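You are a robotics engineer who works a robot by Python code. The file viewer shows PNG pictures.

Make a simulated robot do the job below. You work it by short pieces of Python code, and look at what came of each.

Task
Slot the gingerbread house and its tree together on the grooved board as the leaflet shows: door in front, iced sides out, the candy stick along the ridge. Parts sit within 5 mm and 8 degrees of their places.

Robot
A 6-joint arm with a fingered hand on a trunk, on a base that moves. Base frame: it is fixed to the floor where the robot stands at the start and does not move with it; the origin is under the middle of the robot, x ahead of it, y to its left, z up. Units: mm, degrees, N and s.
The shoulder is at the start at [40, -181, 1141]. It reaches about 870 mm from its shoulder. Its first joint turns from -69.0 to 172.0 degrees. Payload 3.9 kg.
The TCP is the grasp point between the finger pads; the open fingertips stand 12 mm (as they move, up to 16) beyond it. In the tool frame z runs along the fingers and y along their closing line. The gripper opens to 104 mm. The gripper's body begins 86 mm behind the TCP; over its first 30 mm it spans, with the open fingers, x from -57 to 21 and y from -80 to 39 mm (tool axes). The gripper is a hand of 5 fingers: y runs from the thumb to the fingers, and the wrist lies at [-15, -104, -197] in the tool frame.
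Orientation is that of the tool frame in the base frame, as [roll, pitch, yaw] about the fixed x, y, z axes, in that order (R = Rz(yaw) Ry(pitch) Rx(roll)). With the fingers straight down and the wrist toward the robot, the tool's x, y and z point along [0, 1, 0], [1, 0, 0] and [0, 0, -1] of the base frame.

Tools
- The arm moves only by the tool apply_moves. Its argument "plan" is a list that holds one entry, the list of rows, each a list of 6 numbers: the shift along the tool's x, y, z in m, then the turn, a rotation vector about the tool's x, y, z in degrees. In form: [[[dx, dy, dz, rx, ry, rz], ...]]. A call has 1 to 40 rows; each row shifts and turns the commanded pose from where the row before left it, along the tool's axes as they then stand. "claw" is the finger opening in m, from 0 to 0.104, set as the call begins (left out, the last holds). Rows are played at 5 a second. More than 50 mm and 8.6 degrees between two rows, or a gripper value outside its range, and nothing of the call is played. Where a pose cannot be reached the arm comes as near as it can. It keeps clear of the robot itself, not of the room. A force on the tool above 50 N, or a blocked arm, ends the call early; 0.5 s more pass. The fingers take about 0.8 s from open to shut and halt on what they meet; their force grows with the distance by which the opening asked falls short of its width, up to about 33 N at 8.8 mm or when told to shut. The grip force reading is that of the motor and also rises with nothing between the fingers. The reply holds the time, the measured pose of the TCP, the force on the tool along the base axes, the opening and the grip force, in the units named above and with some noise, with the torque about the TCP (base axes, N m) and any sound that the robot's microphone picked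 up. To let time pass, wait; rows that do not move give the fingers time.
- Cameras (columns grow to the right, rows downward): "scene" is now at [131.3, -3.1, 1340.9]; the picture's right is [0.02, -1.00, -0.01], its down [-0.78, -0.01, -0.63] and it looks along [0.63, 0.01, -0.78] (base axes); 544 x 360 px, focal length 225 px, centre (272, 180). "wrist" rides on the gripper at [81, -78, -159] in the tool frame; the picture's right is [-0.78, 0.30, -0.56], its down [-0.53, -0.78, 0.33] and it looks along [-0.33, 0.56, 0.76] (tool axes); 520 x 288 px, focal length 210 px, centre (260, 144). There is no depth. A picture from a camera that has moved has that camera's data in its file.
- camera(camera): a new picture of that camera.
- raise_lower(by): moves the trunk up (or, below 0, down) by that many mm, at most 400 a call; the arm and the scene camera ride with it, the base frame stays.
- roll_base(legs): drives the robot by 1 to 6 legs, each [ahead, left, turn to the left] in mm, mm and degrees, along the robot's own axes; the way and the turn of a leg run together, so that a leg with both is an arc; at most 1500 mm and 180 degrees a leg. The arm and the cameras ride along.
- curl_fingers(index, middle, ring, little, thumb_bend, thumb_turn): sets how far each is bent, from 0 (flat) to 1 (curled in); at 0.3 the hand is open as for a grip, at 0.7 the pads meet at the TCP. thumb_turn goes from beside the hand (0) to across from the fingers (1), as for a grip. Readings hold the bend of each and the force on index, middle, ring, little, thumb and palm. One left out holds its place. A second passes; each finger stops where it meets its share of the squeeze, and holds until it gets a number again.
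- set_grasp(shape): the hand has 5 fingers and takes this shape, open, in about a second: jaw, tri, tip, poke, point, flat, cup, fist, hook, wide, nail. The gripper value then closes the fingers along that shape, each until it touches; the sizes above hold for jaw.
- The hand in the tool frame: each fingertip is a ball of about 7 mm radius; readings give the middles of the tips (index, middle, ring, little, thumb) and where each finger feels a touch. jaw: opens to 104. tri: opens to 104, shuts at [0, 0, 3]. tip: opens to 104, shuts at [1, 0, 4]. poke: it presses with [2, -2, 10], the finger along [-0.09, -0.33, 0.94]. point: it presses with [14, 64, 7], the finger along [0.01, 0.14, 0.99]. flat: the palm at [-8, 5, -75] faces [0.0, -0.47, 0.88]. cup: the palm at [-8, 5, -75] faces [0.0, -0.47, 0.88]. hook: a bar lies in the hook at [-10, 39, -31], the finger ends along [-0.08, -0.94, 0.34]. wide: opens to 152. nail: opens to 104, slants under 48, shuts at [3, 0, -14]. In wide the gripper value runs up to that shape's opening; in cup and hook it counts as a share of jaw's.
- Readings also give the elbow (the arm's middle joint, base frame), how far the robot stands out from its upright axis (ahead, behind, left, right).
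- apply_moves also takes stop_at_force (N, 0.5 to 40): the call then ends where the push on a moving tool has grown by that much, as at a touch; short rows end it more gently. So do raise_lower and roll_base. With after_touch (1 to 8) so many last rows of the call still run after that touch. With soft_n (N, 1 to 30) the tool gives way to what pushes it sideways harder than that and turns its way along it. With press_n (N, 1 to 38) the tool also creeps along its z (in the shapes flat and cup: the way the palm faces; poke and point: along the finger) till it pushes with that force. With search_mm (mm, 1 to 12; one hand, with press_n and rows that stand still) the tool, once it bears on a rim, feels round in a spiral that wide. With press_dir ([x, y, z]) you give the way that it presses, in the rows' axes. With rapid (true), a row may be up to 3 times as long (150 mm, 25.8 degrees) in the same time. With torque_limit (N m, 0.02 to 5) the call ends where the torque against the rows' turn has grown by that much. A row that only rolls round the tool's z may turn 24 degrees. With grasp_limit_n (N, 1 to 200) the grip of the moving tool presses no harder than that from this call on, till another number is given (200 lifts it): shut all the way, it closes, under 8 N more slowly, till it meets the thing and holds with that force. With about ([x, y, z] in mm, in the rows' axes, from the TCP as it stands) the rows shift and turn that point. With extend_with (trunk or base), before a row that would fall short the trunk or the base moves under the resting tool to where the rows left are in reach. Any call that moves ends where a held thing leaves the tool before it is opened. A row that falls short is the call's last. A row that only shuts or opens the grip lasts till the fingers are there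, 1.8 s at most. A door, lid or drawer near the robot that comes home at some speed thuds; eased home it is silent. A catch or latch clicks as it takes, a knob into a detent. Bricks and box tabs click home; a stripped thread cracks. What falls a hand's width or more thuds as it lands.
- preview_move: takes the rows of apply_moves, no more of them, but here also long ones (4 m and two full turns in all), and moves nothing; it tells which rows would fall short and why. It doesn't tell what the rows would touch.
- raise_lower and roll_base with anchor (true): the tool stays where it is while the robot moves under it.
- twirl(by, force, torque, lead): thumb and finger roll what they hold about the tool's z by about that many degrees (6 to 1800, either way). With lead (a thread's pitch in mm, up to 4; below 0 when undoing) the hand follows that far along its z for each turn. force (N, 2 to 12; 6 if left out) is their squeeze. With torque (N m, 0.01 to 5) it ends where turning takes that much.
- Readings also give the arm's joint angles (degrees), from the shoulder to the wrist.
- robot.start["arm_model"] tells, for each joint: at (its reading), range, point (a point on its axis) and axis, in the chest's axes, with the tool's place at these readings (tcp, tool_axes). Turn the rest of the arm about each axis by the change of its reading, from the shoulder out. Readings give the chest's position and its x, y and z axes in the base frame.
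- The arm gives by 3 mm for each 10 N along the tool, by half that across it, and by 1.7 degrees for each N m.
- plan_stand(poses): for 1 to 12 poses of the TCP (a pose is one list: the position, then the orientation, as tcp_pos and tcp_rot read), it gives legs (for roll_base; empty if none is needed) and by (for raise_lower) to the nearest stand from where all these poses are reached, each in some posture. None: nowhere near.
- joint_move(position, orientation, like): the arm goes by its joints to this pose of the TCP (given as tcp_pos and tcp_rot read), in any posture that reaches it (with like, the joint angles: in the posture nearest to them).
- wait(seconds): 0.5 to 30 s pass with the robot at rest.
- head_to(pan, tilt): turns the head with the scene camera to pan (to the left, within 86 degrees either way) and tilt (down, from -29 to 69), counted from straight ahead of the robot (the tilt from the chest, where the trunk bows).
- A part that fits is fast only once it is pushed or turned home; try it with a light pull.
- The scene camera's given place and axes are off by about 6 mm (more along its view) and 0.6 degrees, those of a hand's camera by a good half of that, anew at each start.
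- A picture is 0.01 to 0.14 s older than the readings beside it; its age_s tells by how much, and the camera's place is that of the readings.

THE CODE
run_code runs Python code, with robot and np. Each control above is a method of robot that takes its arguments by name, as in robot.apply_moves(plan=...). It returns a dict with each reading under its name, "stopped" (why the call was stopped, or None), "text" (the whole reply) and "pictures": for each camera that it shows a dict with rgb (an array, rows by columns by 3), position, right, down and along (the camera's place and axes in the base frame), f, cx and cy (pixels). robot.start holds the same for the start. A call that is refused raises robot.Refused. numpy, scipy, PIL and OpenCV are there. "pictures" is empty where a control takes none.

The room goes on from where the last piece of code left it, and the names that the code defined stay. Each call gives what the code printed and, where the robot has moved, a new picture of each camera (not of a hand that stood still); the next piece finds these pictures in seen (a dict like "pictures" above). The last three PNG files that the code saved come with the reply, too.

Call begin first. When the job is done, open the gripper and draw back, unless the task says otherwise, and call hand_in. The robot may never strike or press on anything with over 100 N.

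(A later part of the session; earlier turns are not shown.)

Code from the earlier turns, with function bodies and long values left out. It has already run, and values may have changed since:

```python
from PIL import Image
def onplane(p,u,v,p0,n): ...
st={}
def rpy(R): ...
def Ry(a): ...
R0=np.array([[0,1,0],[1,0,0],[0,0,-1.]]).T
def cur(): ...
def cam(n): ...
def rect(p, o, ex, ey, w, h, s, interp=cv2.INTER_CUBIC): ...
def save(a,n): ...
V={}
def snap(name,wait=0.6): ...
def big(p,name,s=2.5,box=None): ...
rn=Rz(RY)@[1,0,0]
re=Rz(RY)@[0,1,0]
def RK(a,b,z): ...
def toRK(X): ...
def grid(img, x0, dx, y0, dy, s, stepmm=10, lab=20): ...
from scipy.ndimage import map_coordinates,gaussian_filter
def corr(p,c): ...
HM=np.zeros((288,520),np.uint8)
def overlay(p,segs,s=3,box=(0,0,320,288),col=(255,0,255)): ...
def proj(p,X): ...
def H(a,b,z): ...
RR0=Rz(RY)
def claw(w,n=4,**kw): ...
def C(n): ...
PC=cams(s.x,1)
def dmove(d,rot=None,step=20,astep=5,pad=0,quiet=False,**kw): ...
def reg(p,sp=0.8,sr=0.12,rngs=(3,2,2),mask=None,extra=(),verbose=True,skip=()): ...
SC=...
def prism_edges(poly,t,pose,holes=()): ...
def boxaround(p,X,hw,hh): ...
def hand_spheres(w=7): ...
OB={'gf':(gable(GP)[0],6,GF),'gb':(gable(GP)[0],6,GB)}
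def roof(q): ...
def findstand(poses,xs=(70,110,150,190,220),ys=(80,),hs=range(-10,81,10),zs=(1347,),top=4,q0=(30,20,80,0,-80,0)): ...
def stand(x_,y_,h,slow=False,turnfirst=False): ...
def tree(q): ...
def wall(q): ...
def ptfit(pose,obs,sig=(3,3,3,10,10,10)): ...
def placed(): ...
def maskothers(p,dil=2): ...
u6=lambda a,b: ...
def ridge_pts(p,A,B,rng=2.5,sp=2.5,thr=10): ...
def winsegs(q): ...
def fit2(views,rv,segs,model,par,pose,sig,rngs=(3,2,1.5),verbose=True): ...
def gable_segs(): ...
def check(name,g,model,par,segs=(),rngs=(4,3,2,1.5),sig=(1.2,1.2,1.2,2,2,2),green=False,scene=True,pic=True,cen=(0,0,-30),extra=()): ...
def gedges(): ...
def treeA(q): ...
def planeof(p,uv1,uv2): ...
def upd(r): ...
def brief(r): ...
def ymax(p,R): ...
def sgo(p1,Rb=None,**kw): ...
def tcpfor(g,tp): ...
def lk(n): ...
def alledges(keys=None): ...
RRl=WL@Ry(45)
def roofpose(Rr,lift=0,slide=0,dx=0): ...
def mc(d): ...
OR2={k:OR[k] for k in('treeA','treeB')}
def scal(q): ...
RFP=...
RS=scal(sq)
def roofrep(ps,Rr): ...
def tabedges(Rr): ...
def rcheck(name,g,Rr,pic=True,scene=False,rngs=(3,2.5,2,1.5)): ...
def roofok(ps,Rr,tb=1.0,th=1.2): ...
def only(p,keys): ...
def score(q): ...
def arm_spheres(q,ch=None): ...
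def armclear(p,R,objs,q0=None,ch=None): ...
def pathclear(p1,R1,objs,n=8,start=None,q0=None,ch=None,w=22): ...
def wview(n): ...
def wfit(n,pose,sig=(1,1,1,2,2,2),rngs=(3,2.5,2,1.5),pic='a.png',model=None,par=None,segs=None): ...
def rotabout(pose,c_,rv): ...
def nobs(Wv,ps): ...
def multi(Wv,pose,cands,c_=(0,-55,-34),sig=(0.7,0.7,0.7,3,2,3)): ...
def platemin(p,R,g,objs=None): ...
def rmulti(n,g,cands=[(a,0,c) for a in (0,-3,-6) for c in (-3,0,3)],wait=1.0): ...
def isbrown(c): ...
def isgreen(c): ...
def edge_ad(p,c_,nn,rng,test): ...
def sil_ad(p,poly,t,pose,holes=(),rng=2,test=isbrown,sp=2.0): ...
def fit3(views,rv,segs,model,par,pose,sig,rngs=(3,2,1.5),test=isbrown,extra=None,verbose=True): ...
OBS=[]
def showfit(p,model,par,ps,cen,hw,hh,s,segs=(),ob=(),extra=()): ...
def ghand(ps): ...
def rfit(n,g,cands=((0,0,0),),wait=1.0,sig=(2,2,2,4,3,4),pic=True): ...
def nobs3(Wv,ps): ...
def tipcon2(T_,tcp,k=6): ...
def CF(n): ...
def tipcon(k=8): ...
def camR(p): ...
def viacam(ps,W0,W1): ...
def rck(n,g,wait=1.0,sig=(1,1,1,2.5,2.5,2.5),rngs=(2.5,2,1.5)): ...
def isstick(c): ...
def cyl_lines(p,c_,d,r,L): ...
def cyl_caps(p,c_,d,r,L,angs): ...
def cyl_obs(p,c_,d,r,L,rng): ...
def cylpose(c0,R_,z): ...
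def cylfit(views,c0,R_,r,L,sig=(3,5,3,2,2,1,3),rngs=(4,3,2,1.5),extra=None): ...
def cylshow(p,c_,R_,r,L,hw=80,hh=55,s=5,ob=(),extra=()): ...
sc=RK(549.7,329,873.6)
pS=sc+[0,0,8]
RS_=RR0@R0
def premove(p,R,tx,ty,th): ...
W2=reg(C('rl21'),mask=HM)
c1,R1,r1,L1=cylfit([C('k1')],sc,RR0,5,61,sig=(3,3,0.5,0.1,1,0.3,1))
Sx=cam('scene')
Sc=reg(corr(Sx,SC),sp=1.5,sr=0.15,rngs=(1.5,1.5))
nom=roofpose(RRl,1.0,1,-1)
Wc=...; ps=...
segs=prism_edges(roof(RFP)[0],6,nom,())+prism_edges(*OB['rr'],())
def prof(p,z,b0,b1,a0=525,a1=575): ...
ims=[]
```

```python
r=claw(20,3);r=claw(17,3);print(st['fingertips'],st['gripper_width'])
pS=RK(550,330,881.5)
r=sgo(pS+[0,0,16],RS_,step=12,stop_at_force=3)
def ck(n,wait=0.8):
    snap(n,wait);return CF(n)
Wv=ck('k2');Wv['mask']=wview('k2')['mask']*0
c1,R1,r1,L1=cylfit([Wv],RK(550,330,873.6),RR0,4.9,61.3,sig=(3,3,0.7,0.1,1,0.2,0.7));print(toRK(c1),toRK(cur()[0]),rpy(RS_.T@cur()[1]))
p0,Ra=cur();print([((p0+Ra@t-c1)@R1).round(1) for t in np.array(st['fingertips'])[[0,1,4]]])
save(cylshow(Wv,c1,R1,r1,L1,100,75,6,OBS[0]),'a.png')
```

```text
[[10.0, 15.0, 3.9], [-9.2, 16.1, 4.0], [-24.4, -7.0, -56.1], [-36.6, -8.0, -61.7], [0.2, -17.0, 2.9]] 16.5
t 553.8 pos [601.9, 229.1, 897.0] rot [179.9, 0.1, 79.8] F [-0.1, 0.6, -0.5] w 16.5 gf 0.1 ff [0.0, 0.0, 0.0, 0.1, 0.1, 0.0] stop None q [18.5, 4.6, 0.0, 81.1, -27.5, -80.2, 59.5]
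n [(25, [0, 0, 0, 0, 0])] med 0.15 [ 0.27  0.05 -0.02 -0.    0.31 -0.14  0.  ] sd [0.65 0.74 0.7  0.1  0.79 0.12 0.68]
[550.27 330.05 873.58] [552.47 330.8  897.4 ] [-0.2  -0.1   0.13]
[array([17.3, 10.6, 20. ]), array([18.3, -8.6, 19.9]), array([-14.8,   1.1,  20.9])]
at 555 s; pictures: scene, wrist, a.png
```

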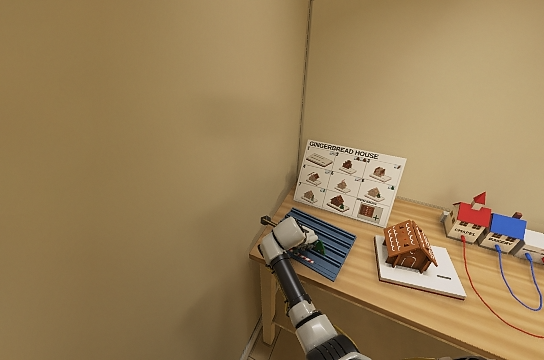

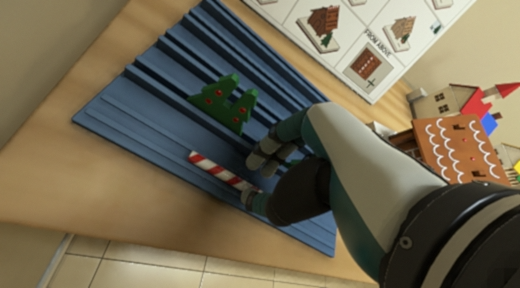

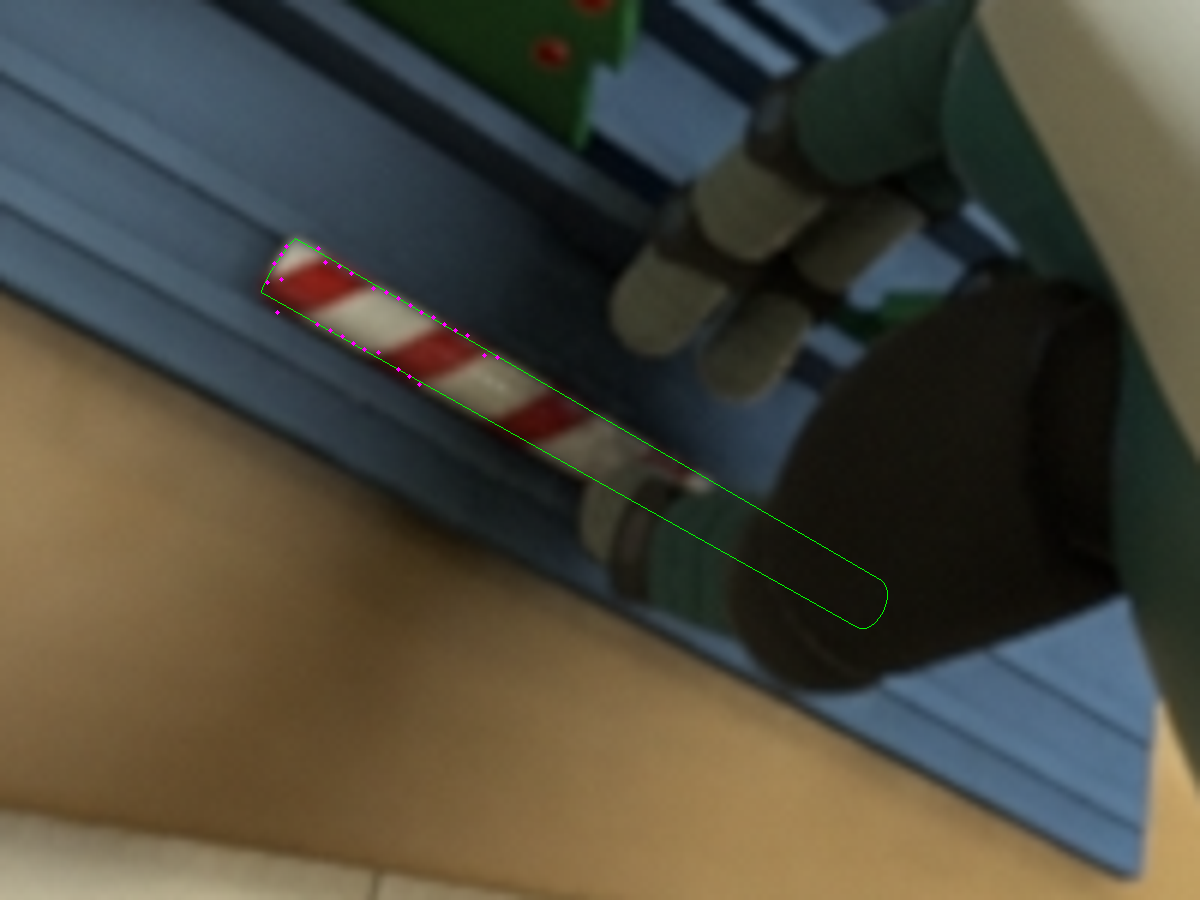

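```python
r=dmove(-1.3*rn-0.8*re+[0,0,-10],step=5,stop_at_force=2)
r=dmove([0,0,-11],step=0.7,stop_at_force=1.5)
Wv=ck('k3');print(toRK(cur()[0]),st['mean force'],st['finger forces'],st['touch'],st['fingertips'])
c1,R1,r1,L1=cylfit([Wv],RK(550,330,873.6),RR0,4.9,61.3,sig=(3,3,0.7,0.1,1,0.2,0.7));print(toRK(c1))
p0,Ra=cur();print([((p0+Ra@t-c1)@R1).round(1) for t in np.array(st['fingertips'])[[0,1,4]]])
save(cylshow(Wv,c1,R1,r1,L1,100,75,6,OBS[0]),'a.png')
```

```text
t 555.5 pos [600.2, 229.2, 887.0] rot [179.9, 0.1, 79.8] F [0.4, -0.2, 0.0] w 16.5 gf 0.0 ff [0.0, 0.0, 0.0, 0.1, 0.0, 0.0] stop None q [18.0, 4.3, 0.0, 79.9, -28.0, -78.8, 60.4]
t 557.6 pos [599.7, 226.9, 885.0] rot [179.8, 0.1, 79.8] F [-0.3, 0.4, 0.3] w 16.5 gf 0.2 ff [0.0, 0.7, 0.0, 0.0, 0.0, 0.0] stop stopped in row 8: the force on the tool  q [17.8, 4.5, 0.0, 79.5, -27.9, -78.2, 60.7]
[550.9  328.18 885.2 ] [-0.31, 0.24, 0.49] [0.0, 0.4, 0.0, 0.0, 0.0, 0.0] [None, [-8.2, 34.0, 1.5], None, None, None] [[10.0, 15.0, 3.9], [-8.5, 15.2, 4.2], [-24.4, -7.0, -56.1], [-36.6, -8.0, -61.7], [0.2, -17.0, 2.9]]
n [(24, [0, 0, 0, 0, 0])] med 0.12 [ 1.31 -1.38  0.   -0.    1.33 -0.28 -0.06] sd [0.85 0.74 0.7  0.1  1.04 0.12 0.7 ]
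[551.31 328.62 873.6 ]
[array([14.8,  9.2,  7.7]), array([14.6, -9.3,  7.5]), array([-17.4,   0.2,   8.6])]
at 558 s; pictures: scene, wrist, a.png
```

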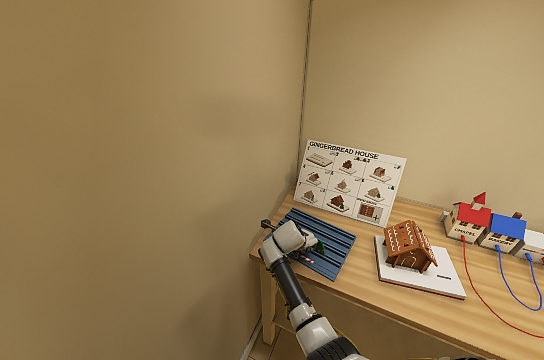

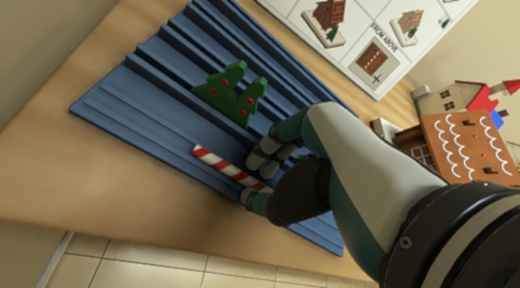

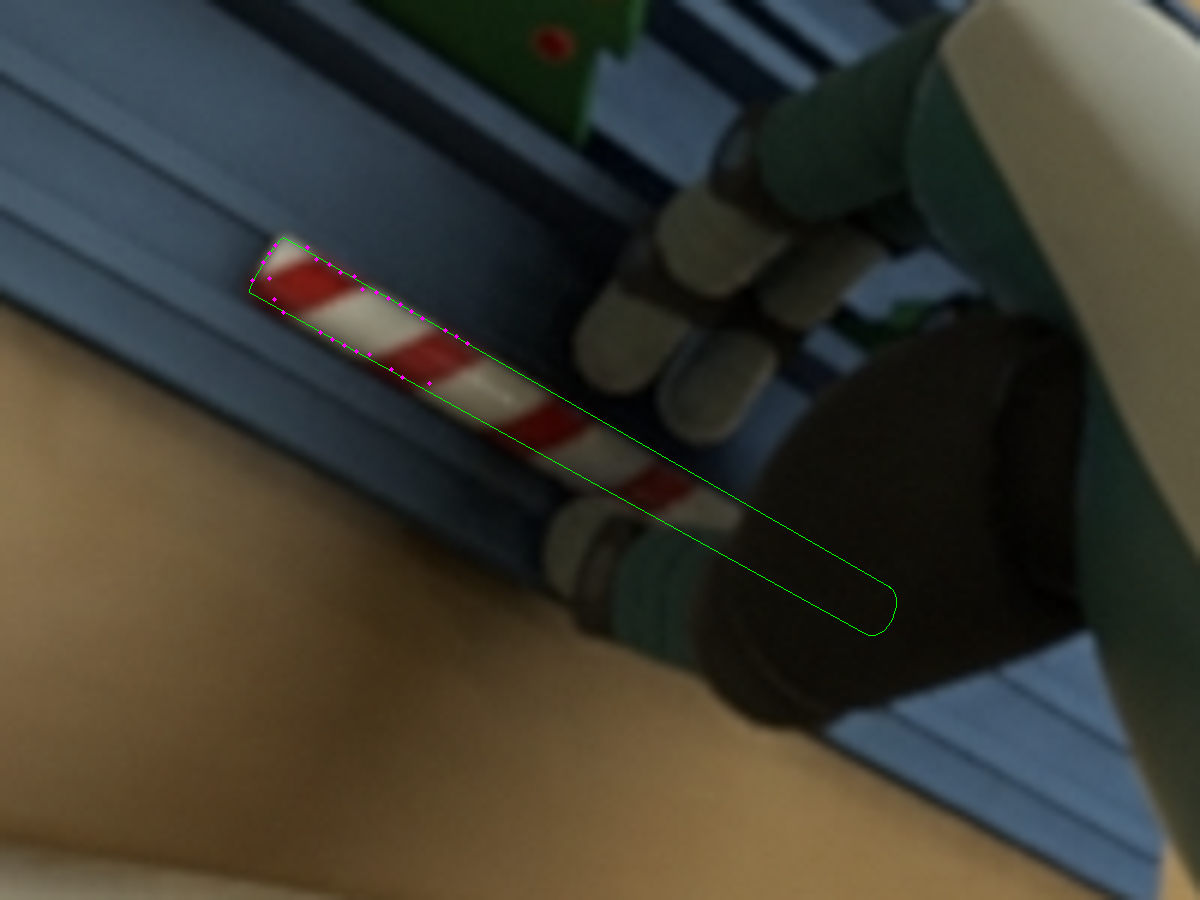

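```python
r=dmove([0,0,5],step=3)
r=claw(10,4);print(st['gripper_width'],st['fingertips'])
lean=RR0@Ry(-4)@RR0.T
print('tool z after',lean@cur()[1][:,2],'tool y',lean@cur()[1][:,1])
r=dmove([0,0,0],rot=lean,astep=1.5)
Wv=ck('k4');print(toRK(cur()[0]))
c1,R1,r1,L1=cylfit([Wv],RK(550,330,873.6),RR0,4.8,61.3,sig=(3,3,0.7,0.1,0.2,0.2,0.5));print(toRK(c1))
p0,Ra=cur();print([((p0+Ra@t-c1)@R1).round(1) for t in np.array(st['fingertips'])[[0,1,4]]])
save(cylshow(Wv,c1,R1,r1,L1,100,75,6,OBS[0]),'a.png')
```

```text
t 559.1 pos [600.5, 228.5, 888.1] rot [179.8, 0.1, 79.8] F [-0.8, -0.3, -0.2] w 16.5 gf 0.0 ff [0.1, 0.1, 0.0, 0.0, 0.0, 0.0] stop None q [18.1, 4.5, 0.0, 80.2, -27.8, -79.0, 60.3]
8.8 [[7.5, 12.1, 4.0], [-8.9, 12.4, 4.5], [-24.5, -7.2, -54.7], [-36.3, -8.6, -61.1], [0.4, -13.0, 3.1]]
tool z after [ 0.07 -0.01 -1.  ] tool y [ 0.98 -0.18  0.07]
t 561.8 pos [599.7, 229.2, 887.8] rot [176.1, -0.1, 79.7] F [0.2, 0.9, 0.4] w 8.8 gf 0.1 ff [0.0, 0.1, 0.0, 0.0, 0.0, 0.0] stop None q [16.5, 3.2, 0.0, 80.3, -32.7, -76.0, 62.1]
[550.51 330.96 887.7 ]
n [(24, [0, 0, 0, 0, 0])] med 0.23 [-0.28  0.69 -0.04 -0.    0.   -0.35  0.02] sd [0.44 0.56 0.7  0.1  0.2  0.16 0.5 ]
[549.72 330.69 873.56]
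[array([13.2,  7.7, 11. ]), array([13.4, -8.7, 10.5]), array([-12. ,   0.7,  10.2])]
at 563 s; pictures: scene, wrist, a.png
```

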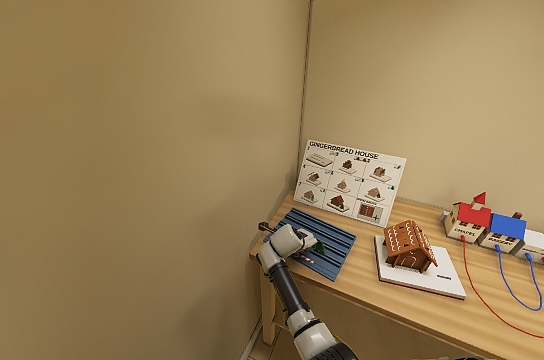

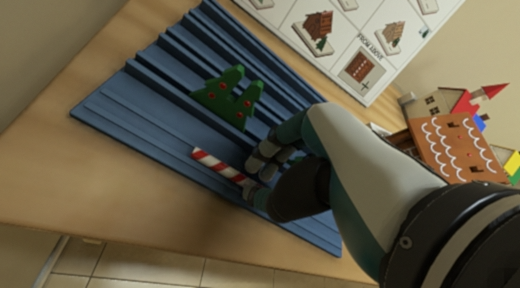

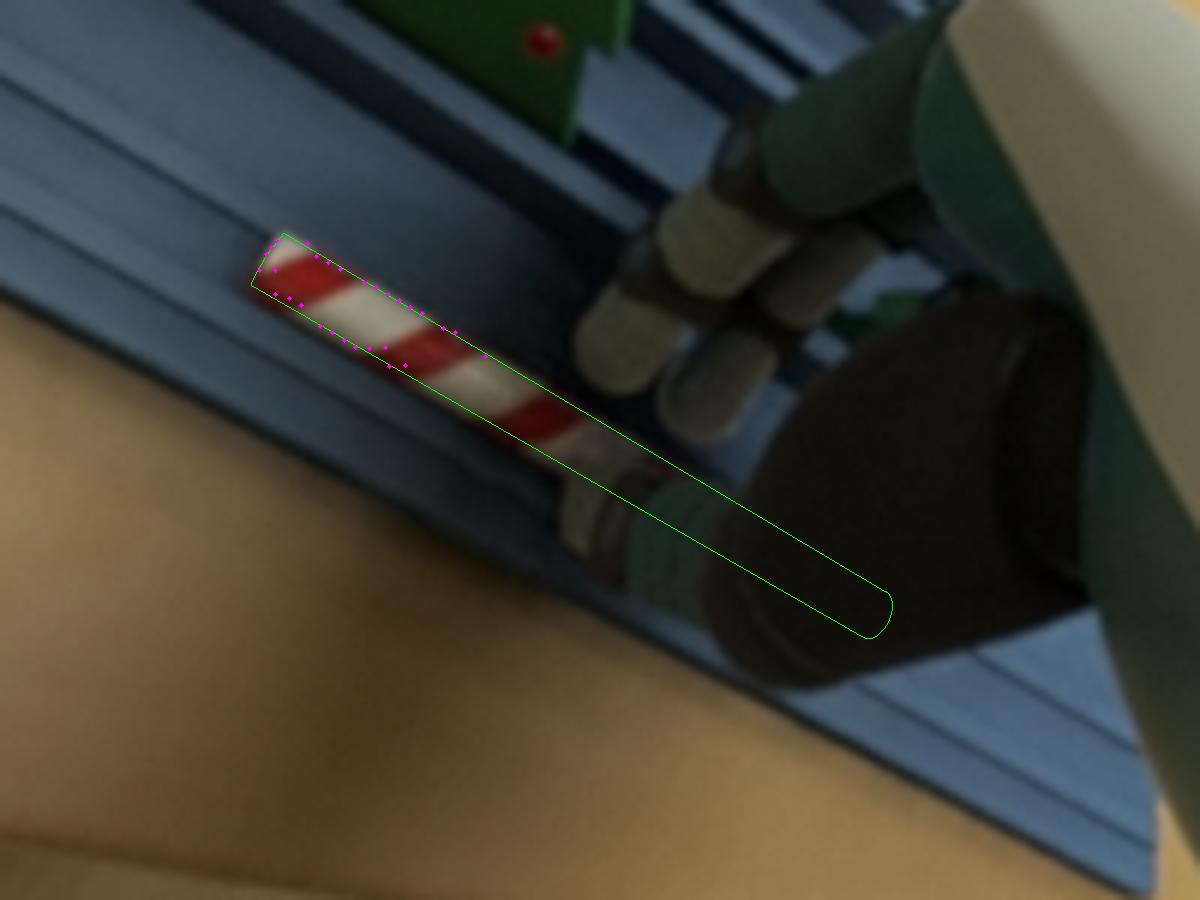

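```python
r=dmove(-0.8*rn+[0,0,-3],step=1,stop_at_force=2)
r=dmove([0,0,-7],step=0.5,stop_at_force=1.5)
Wv=ck('k5');print(toRK(cur()[0]),st['mean force'],st['finger forces'],st['touch'],st['fingertips'])
c1,R1,r1,L1=cylfit([Wv],RK(550,330,873.6),RR0,4.8,61.3,sig=(3,3,0.7,0.1,0.2,0.2,0.5));print(toRK(c1))
p0,Ra=cur();print([((p0+Ra@t-c1)@R1).round(1) for t in np.array(st['fingertips'])[[0,1,4]]])
save(cylshow(Wv,c1,R1,r1,L1,100,75,6,OBS[0]),'a.png')
```

```text
t 563.8 pos [600.1, 228.7, 885.1] rot [176.1, -0.1, 79.7] F [-0.3, -0.5, 0.1] w 8.8 gf 0.1 ff [0.0, 0.0, 0.0, 0.0, 0.0, 0.1] stop None q [16.4, 3.1, 0.0, 80.0, -32.8, -75.7, 62.3]
t 566.7 pos [598.8, 229.1, 882.2] rot [176.1, -0.1, 79.7] F [-0.2, -0.5, 1.7] w 9.4 gf 0.0 ff [0.0, 0.0, 0.0, 0.0, 0.4, 0.0] stop stopped in row 12: the force on the tool q [16.4, 3.0, 0.0, 79.3, -33.0, -75.1, 62.7]
[549.38 330.45 882.3 ] [0.01, 0.13, 0.36] [0.0, 0.0, 0.0, 0.0, 0.3, 0.0] [None, None, None, None, [-0.1, -11.7, 10.5]] [[7.5, 12.1, 4.0], [-8.9, 12.4, 4.5], [-24.5, -7.2, -54.7], [-36.3, -8.6, -61.1], [0.4, -13.0, 3.1]]
n [(23, [0, 0, 0, 0, 0])] med 0.14 [ 0.43 -0.26 -0.   -0.    0.03 -0.65 -0.01] sd [0.46 0.54 0.69 0.1  0.2  0.15 0.49]
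[550.43 329.74 873.6 ]
[array([11.3,  8.2,  5.6]), array([11.6, -8.2,  5. ]), array([-13.8,   1.2,   4.7])]
at 567 s; pictures: scene, wrist, a.png
```

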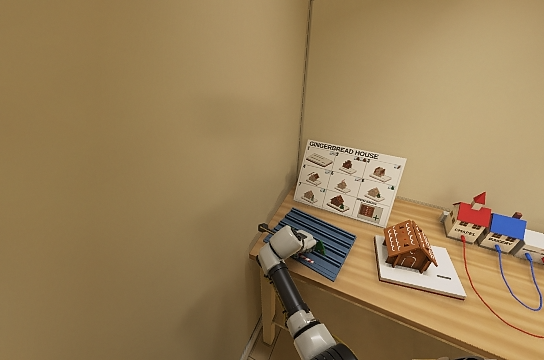

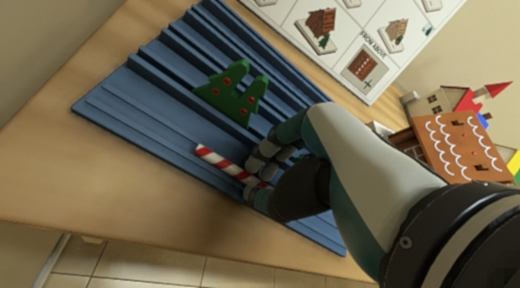

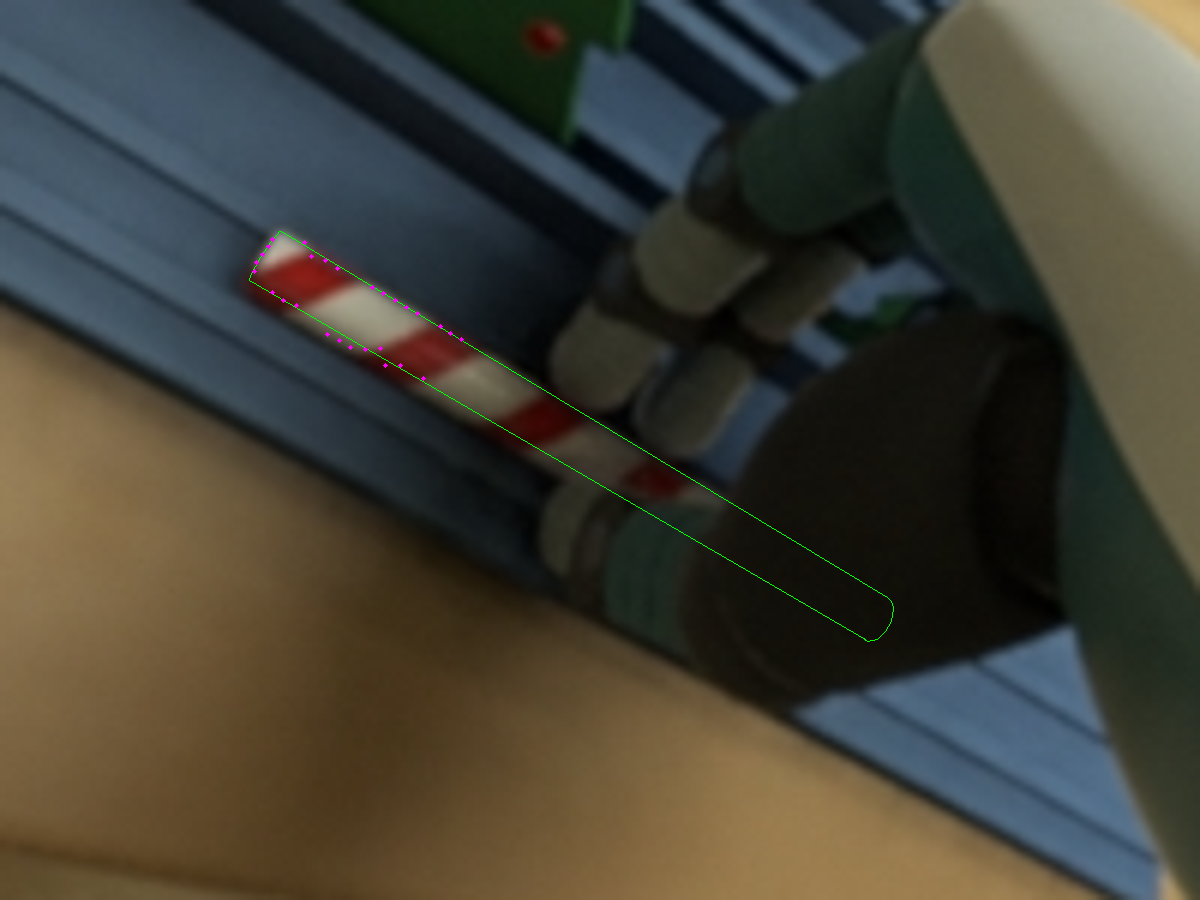

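```python
r=claw(0,7,grasp_limit_n=5);brief(r);print(st['touch'],st['fingertips'])
Wv=ck('k6',0.5);print(toRK(cur()[0]),st['mean force'],st['finger forces'],st['touch'],st['fingertips'])
r=dmove([0,0,6],step=1.5)
Wv=ck('k7',1.5);print(toRK(cur()[0]),st['mean force'],st['finger forces'],st['touch'],st['fingertips'])
save(np.hstack([np.clip(np.array(Image.fromarray(V[n]['rgb'][120:220,180:300]).resize((720,600),Image.BICUBIC))*1.6,0,255).astype(np.uint8) for n in ('k6','k7')]),'a.png')
```

```text
t 569.5 pos [599.4, 228.2, 883.5] rot [175.9, -0.2, 79.7] F [-0.3, 0.5, 2.2] w 1.6 gf 4.9 ff [3.8, 1.2, 0.0, 0.0, 5.2, 0.1] stop None q [16.4, 3.1, 0.0, 79.4, -32.9, -75.1, 62.7]
[[8.9, 4.1, 7.4], [-9.7, 3.5, 7.0], None, None, [-3.1, -7.8, 9.1]] [[9.6, 6.8, 4.2], [-8.9, 7.2, 2.6], [-24.8, -5.8, -64.2], [-37.4, -6.0, -69.1], [-0.5, -9.8, 2.8]]
[549.51 329.76 883.9 ] [-0.98, 0.67, 3.57] [2.8, 0.9, 0.0, 0.0, 4.9, 0.0] [[9.2, 2.9, 7.6], [-8.9, 3.2, 6.7], None, None, [0.2, -7.9, 8.7]] [[9.6, 6.8, 4.2], [-8.9, 7.2, 2.6], [-24.6, -5.4, -63.6], [-37.4, -6.0, -69.1], [-1.6, -8.9, 3.7]]
t 571.3 pos [598.0, 229.1, 887.0] rot [175.9, -0.2, 79.8] F [1.7, -1.0, 1.9] w 0.0 gf 5.0 ff [0.1, 2.5, 0.1, 0.1, 0.0, 0.0] stop None q [16.4, 3.1, 0.0, 80.4, -32.8, -76.0, 62.1]
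[549.11 329.69 887.  ] [0.25, -0.02, 0.6] [0.1, 0.1, 0.1, 0.1, 0.0, 0.1] [None, [-3.7, 2.1, 9.6], None, None, None] [[7.6, 3.1, 3.4], [-9.3, 4.5, 3.9], [-24.8, -5.0, -63.7], [-37.6, -5.8, -69.4], [-0.6, -4.9, 3.0]]
at 573 s; pictures: scene, wrist, a.png
```

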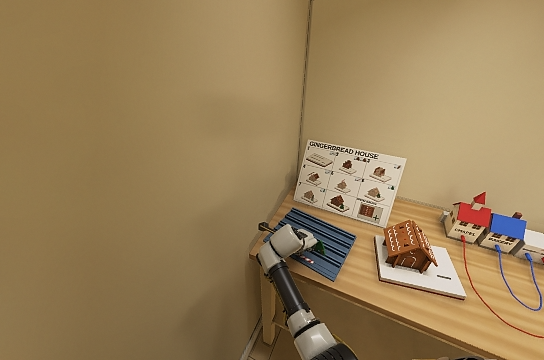

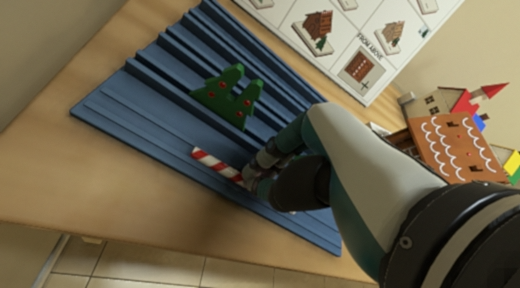

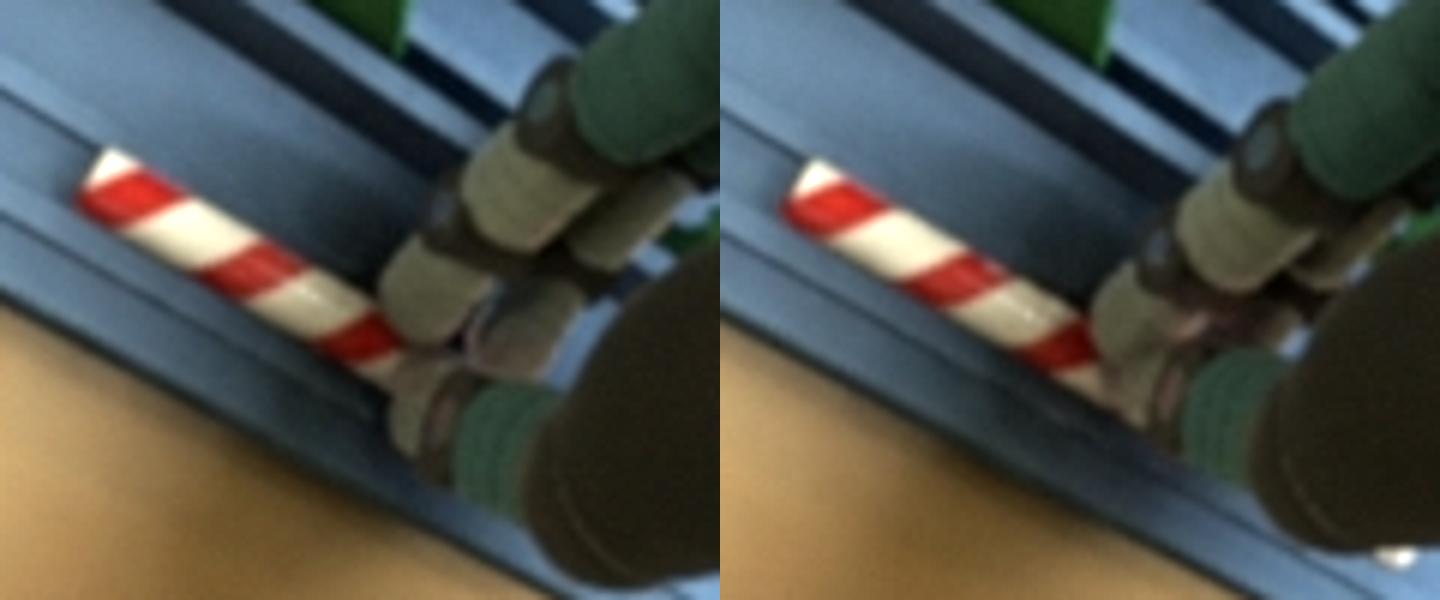

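```python
r=dmove([0,0,10],step=5)
r=sgo(RK(550,330,990),RS_,step=20)
r=upd(robot.set_grasp(shape='nail'));print(r['text'])
r=claw(20,6,grasp_limit_n=200);print(st['fingertips'],st['bend'],st['gripper_width'])
Wv=ck('k8');big(V['k8'],'a.png',5,(130,60,370,260))
c1,R1,r1,L1=cylfit([Wv],RK(550,330,873.6),RR0,4.8,61.3,sig=(3,3,0.7,0.1,1,0.2,0.5));print(toRK(c1))
```

```text
t 573.8 pos [598.2, 228.6, 893.5] rot [175.9, -0.2, 79.8] F [0.2, -0.3, 0.0] w 0.0 gf 5.4 ff [0.0, 0.1, 0.1, 0.0, 0.0, 0.0] stop stopped in row 2: the held thing left th q [16.6, 3.1, 0.0, 81.2, -32.7, -76.8, 61.6]
t 575.1 pos [601.2, 229.9, 990.1] rot [-179.9, -0.2, 79.9] F [0.6, -0.4, 0.3] w 0.0 gf 4.4 ff [0.1, 0.1, 0.0, 0.0, 0.0, 0.1] stop None q [23.4, 5.4, 0.0, 92.5, -26.1, -94.6, 51.8]
clock: 576.0
tcp_pos: [601.1, 229.9, 989.7]
tcp_rot: [-179.9, -0.2, 79.8]
contact_force: [-0.6, 0.8, 0.4]
moment: [0.01, 0.02, -0.01]
gripper_width: 92.2
grip_force: 0.0
shape: nail
bend: [0.33, 0.92, 0.96, 0.98, 0.34, 0.98]
finger forces: [0.0, 0.0, 0.0, 0.1, 0.0, 0.0]
fingertips: [[0.3, 55.3, 3.3], [-8.2, -4.7, -45.8], [-24.8, -7.0, -56.4], [-36.1, -8.8, -64.6], [-0.2, -55.2, 3.0]]
joint angles: [23.4, 5.4, 0.0, 92.4, -26.1, -94.6, 51.8]
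elbow: [276.4, 56.9, 1055.2]
trunk travel left (down, up): [-448.0, 9.0]
robot x, y, heading: [6.9, 68.6, 50.0]
stands out: [546.0, 313.0, 284.0, 410.0]
chest position: [-8.9, 44.7, 1345.6]
chest axes: [[0.6428, 0.7661, -0.0014], [-0.766, 0.6428, 0.0024], [0.0027, -0.0004, 1.0]]
head pan, tilt: [-25.0, 34.9]
[[3.0, 17.8, -12.9], [-8.5, -4.2, -46.6], [-25.6, -7.9, -54.8], [-34.9, -8.7, -62.9], [2.5, -18.9, -15.3]] [0.72, 0.93, 0.95, 0.96, 0.5, 1.0] 20.1
n [(64, [0, 0, 0, 0, 0])] med 0.13 [-0.3   0.89 -0.02  0.    0.   -0.05  0.02] sd [0.23 0.62 0.7  0.1  0.18 0.09 0.5 ]
[549.7  330.89 873.58]
at 580 s; pictures: scene, wrist, a.png
```

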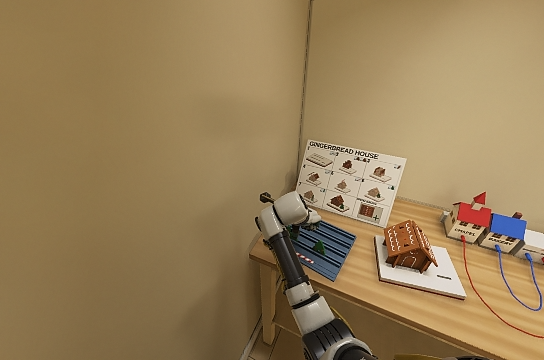

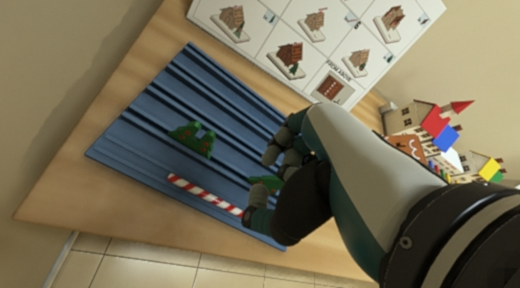

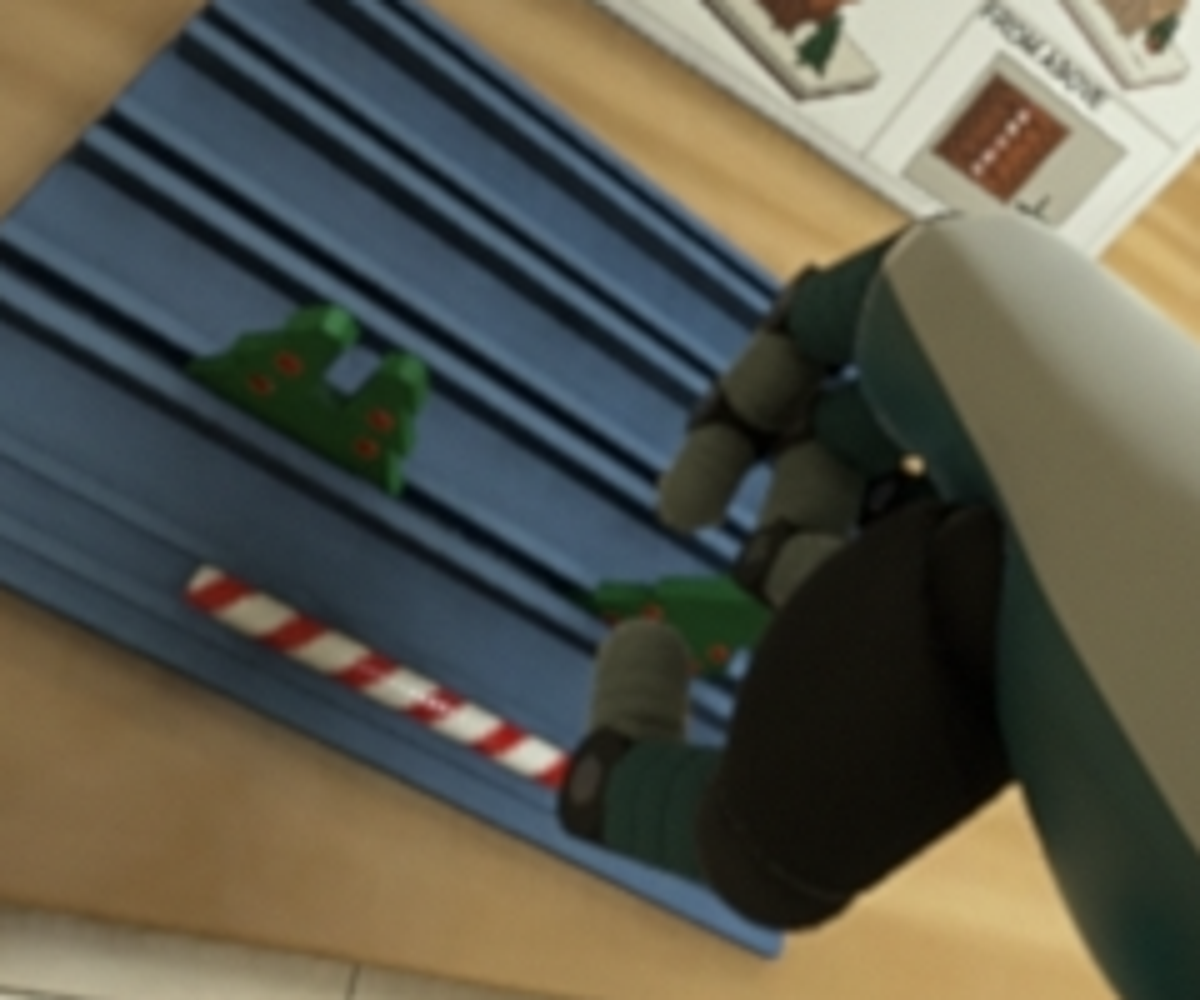

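```python
p0,Ra=cur()
def intool(p,u,v,x):
    X=onplane(p,u,v,p0+Ra@[x,0,0],Ra[:,0]);return (Ra.T@(X-p0)).round(1)
for t in np.array(st['fingertips'])[[0,4]]:print(t,(proj(Wv,p0+Ra@t)-[130,60])*5)
for nm,(u,v),xs in (('tip',(690,495),(3,)),('dip',(735,420),(3,5,7)),('pip',(795,340),(3,7,10)),('ttip',(645,660),(2.5,)),('tdip',(625,775),(0,2.5,5))):
    print(nm,[intool(Wv,130+u/5,60+v/5,x) for x in xs])
im=np.array(Image.fromarray(V['k8']['rgb'][110:240,225:335]).resize((990,1170),Image.BICUBIC)).astype(float)
save((255*(im/255)**0.55).astype(np.uint8),'a.png')
# rail profile from two views
ims=[]
for n,p in (('k1',C('k1')),('r2',PC['r2']),('k8',CF('k8')),('k5',CF('k5'))):
    ims.append(np.clip(grid(rect(p,RK(620,480,883.6),-re,-rn,110,50,7),480,-1,620,-1,7,5,10).astype(float)*1.7,0,255).astype(np.uint8))
save(np.vstack([np.hstack(ims[i:i+2]) for i in range(0,4,2)]),'b.png')
```

```text
[  3.   17.8 -12.9] [691.64 489.71]
[  2.5 -18.9 -15.3] [640.74 669.54]
tip [array([  3. ,  16.6, -13. ])]
dip [array([  3. ,  31.1, -20.4]), array([  5. ,  28.2, -24.1]), array([  7. ,  25.3, -27.7])]
pip [array([  3. ,  44.9, -32.8]), array([  7. ,  38.3, -39.5]), array([ 10. ,  33.4, -44.5])]
ttip [array([  2.5, -17.2, -15.7])]
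tdip [array([  0. , -35.8, -16.6]), array([  2.5, -37.3, -21.2]), array([  5. , -38.7, -25.7])]
at 580 s; pictures: a.png, b.png
```

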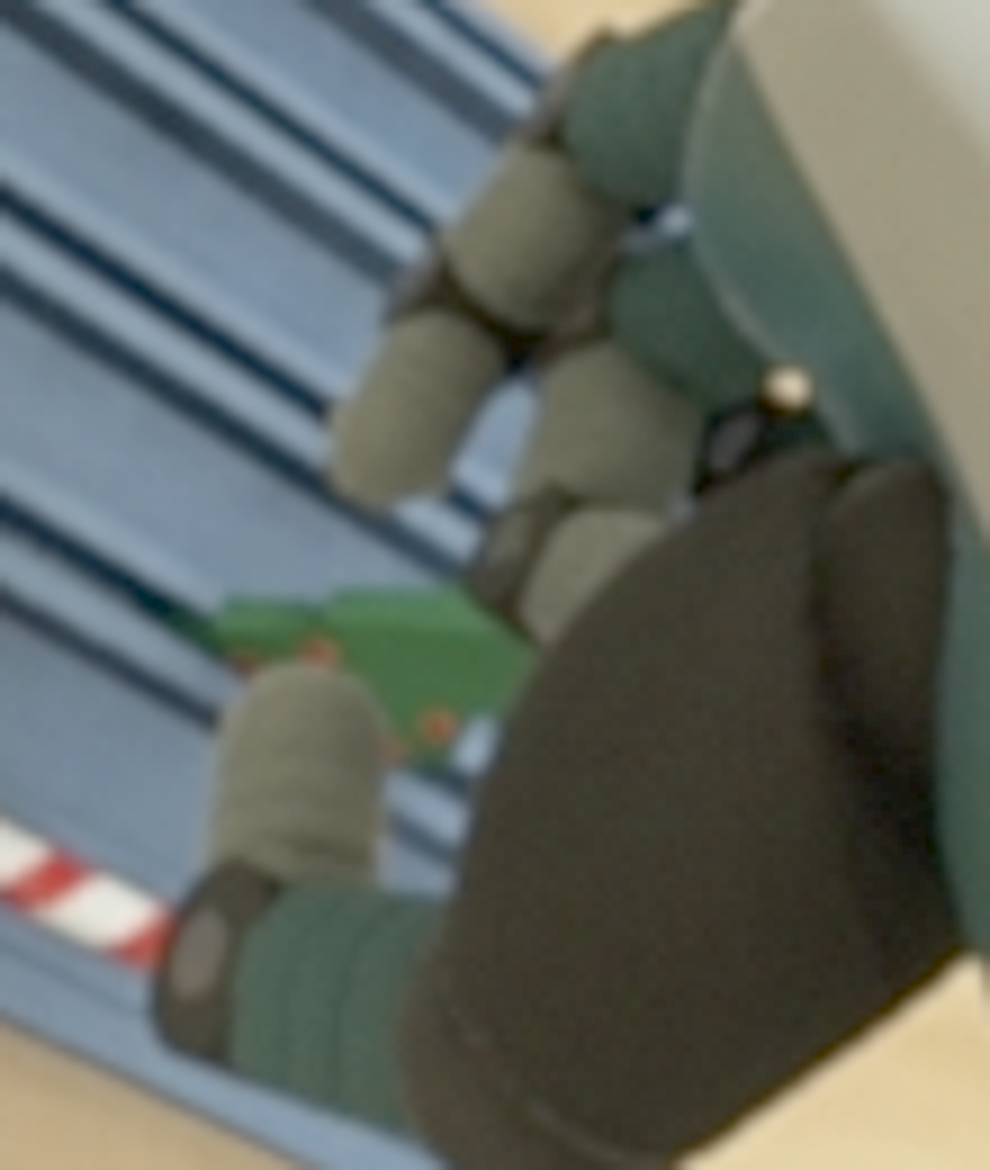

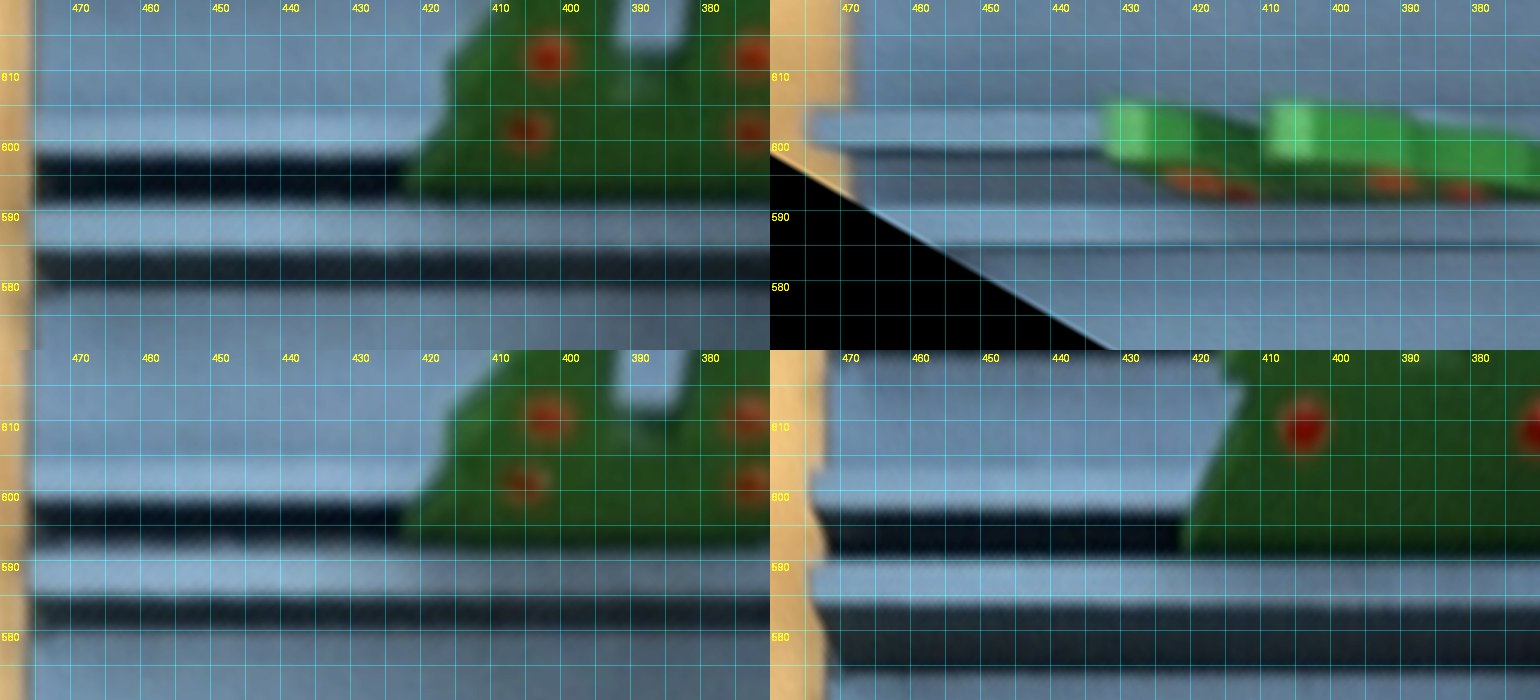

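```python
r=claw(15,5);T_=np.array(st['fingertips'])[[0,4]];print(T_,st['gripper_width'])
RN=RR0@Ry(-4.5)@R0
mid=T_.mean(0);print(mid,[(RR0.T@RN@(t-mid)).round(1) for t in T_])
pN=RK(549.3,330.3,873.6+22)-RN@mid
r=sgo(pN+[0,0,30],RN,step=20,astep=2)
r=sgo(pN,RN,step=6,astep=2,stop_at_force=2)
def stickrel(n,pic=True,wait=0.8):
    Wv=ck(n,wait)
    c1,R1,r1,L1=cylfit([Wv],RK(550,330.3,873.6),RR0,4.8,61.3,sig=(3,3,0.7,0.1,0.2,0.1,0.5));print(toRK(c1),'tcp',toRK(cur()[0]),st['mean force'],st['finger forces'],st['touch'])
    p0,Ra=cur();L=np.array([((p0+Ra@t-c1)@R1) for t in np.array(st['fingertips'])[[0,4]]]);print(L.round(1))
    if pic:save(np.clip(cylshow(Wv,c1,R1,r1,L1,100,75,6,OBS[0])*1.4,0,255).astype(np.uint8),'a.png')
    return L
L=stickrel('k9')
```

```text
[[  2.7  14.9 -13.4]
 [  3.  -16.1 -15.3]] 15.5
[  2.85  -0.6  -14.35] [array([15.5, -0.1,  0.3]), array([-15.5,   0.1,  -0.3])]
t 582.5 pos [598.4, 225.3, 910.7] rot [175.5, 0.2, 80.2] F [-0.7, 0.2, -0.3] w 15.5 gf 0.2 ff [0.0, 0.0, 0.0, 0.0, 0.0, 0.0] stop None q [16.5, 3.4, 0.0, 84.6, -32.5, -79.4, 59.2]
t 584.2 pos [600.0, 224.1, 881.6] rot [175.6, 0.2, 79.8] F [0.7, -0.7, 0.3] w 15.5 gf 0.0 ff [0.0, 0.0, 0.1, 0.1, 0.0, 0.1] stop None q [16.0, 3.3, 0.0, 79.5, -33.2, -75.0, 62.7]
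n [(31, [0, 0, 0, 0, 0])] med 0.13 [-0.52 -1.25 -0.05 -0.01  0.03 -0.35 -0.03] sd [0.44 0.54 0.7  0.1  0.2  0.12 0.5 ]
[549.48 329.05 873.55] tcp [551.4  325.93 881.9 ] [0.36, 0.1, 0.02] [0.0, 0.1, 0.1, 0.0, 0.0, 0.0] [None, [-3.7, 2.1, 9.6], None, None, None]
[[ 15.8  -0.4  22.8]
 [-15.3  -0.   22.4]]
at 585 s; pictures: scene, wrist, a.png
```

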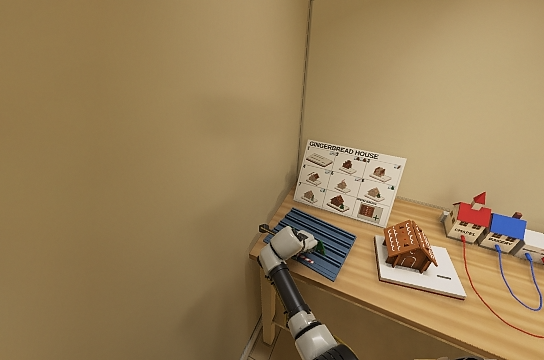

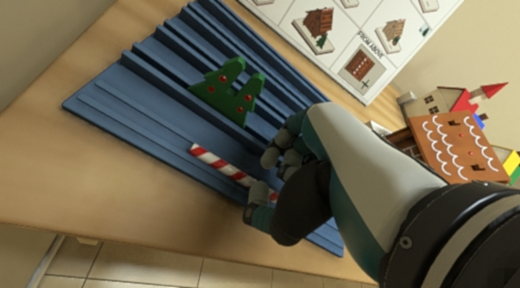

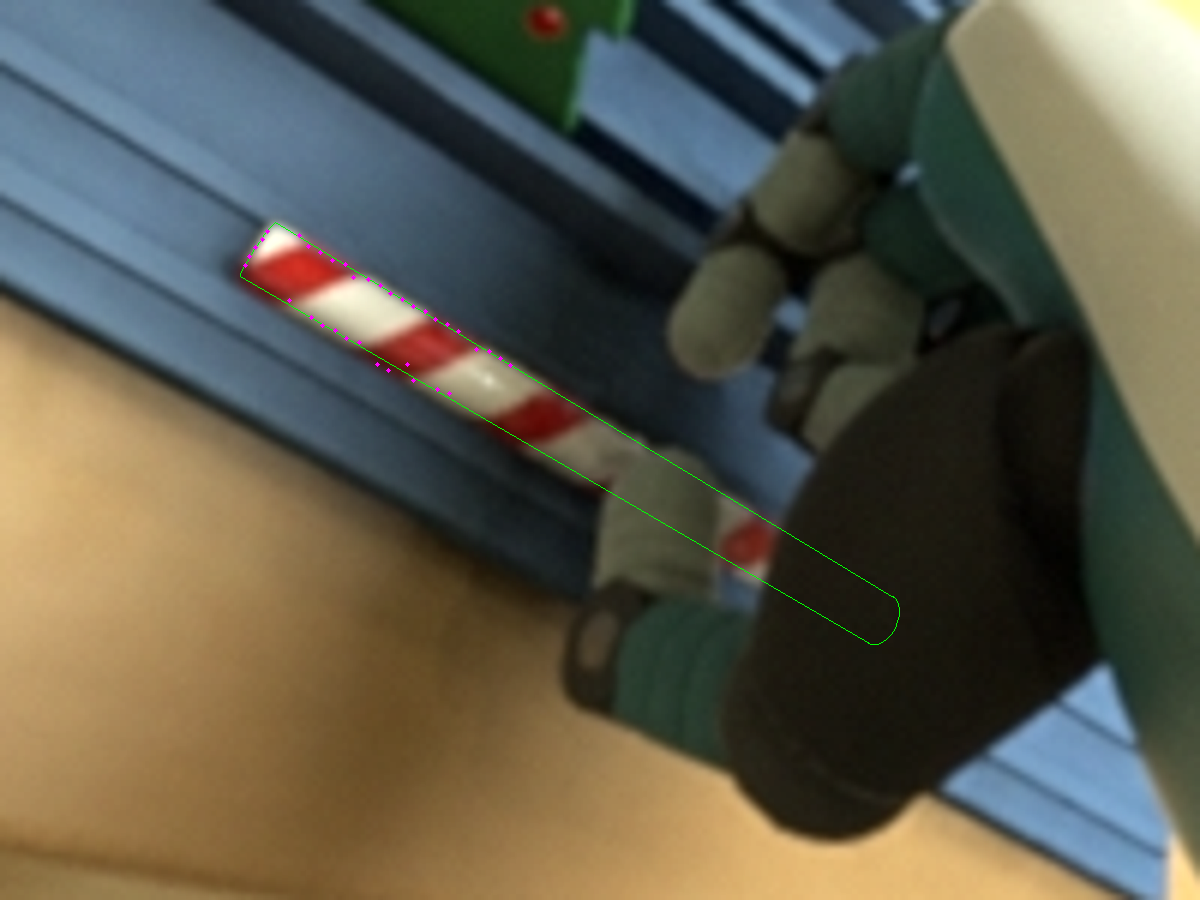

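```python
r=dmove(-0.8*rn+[0,0,-11],step=2,stop_at_force=1.8)
if not r['stopped']: r=dmove([0,0,-10],step=0.5,stop_at_force=1.8)
L=stickrel('k10')
```

```text
t 586.7 pos [598.3, 226.5, 870.8] rot [175.6, 0.2, 79.8] F [0.1, 0.7, -0.3] w 15.5 gf 0.1 ff [0.0, 0.1, 0.0, 0.0, 0.0, 0.0] stop None q [15.8, 3.1, 0.0, 77.9, -33.8, -73.5, 63.8]
t 589.1 pos [599.6, 224.8, 869.9] rot [175.5, 0.3, 79.7] F [-0.7, -0.5, 1.2] w 15.6 gf 0.1 ff [2.1, 0.1, 0.0, 0.1, 0.1, 0.0] stop stopped in row 9: the force on the tool  q [15.7, 3.2, 0.0, 77.3, -33.8, -72.9, 64.2]
n [(28, [0, 0, 0, 0, 0])] med 0.16 [ 0.64 -0.55 -0.   -0.    0.02 -0.52 -0.01] sd [0.48 0.54 0.69 0.1  0.2  0.13 0.49]
[550.64 329.75 873.6 ] tcp [551.   326.47 869.9 ] [-1.29, -0.43, 0.99] [2.0, 0.0, 0.0, 0.0, 0.0, 0.0] [[-0.3, 34.4, -16.7], None, None, None, None]
[[ 12.5  -0.2  11.2]
 [-16.9  -0.1  10.3]]
at 590 s; pictures: scene, wrist, a.png
```

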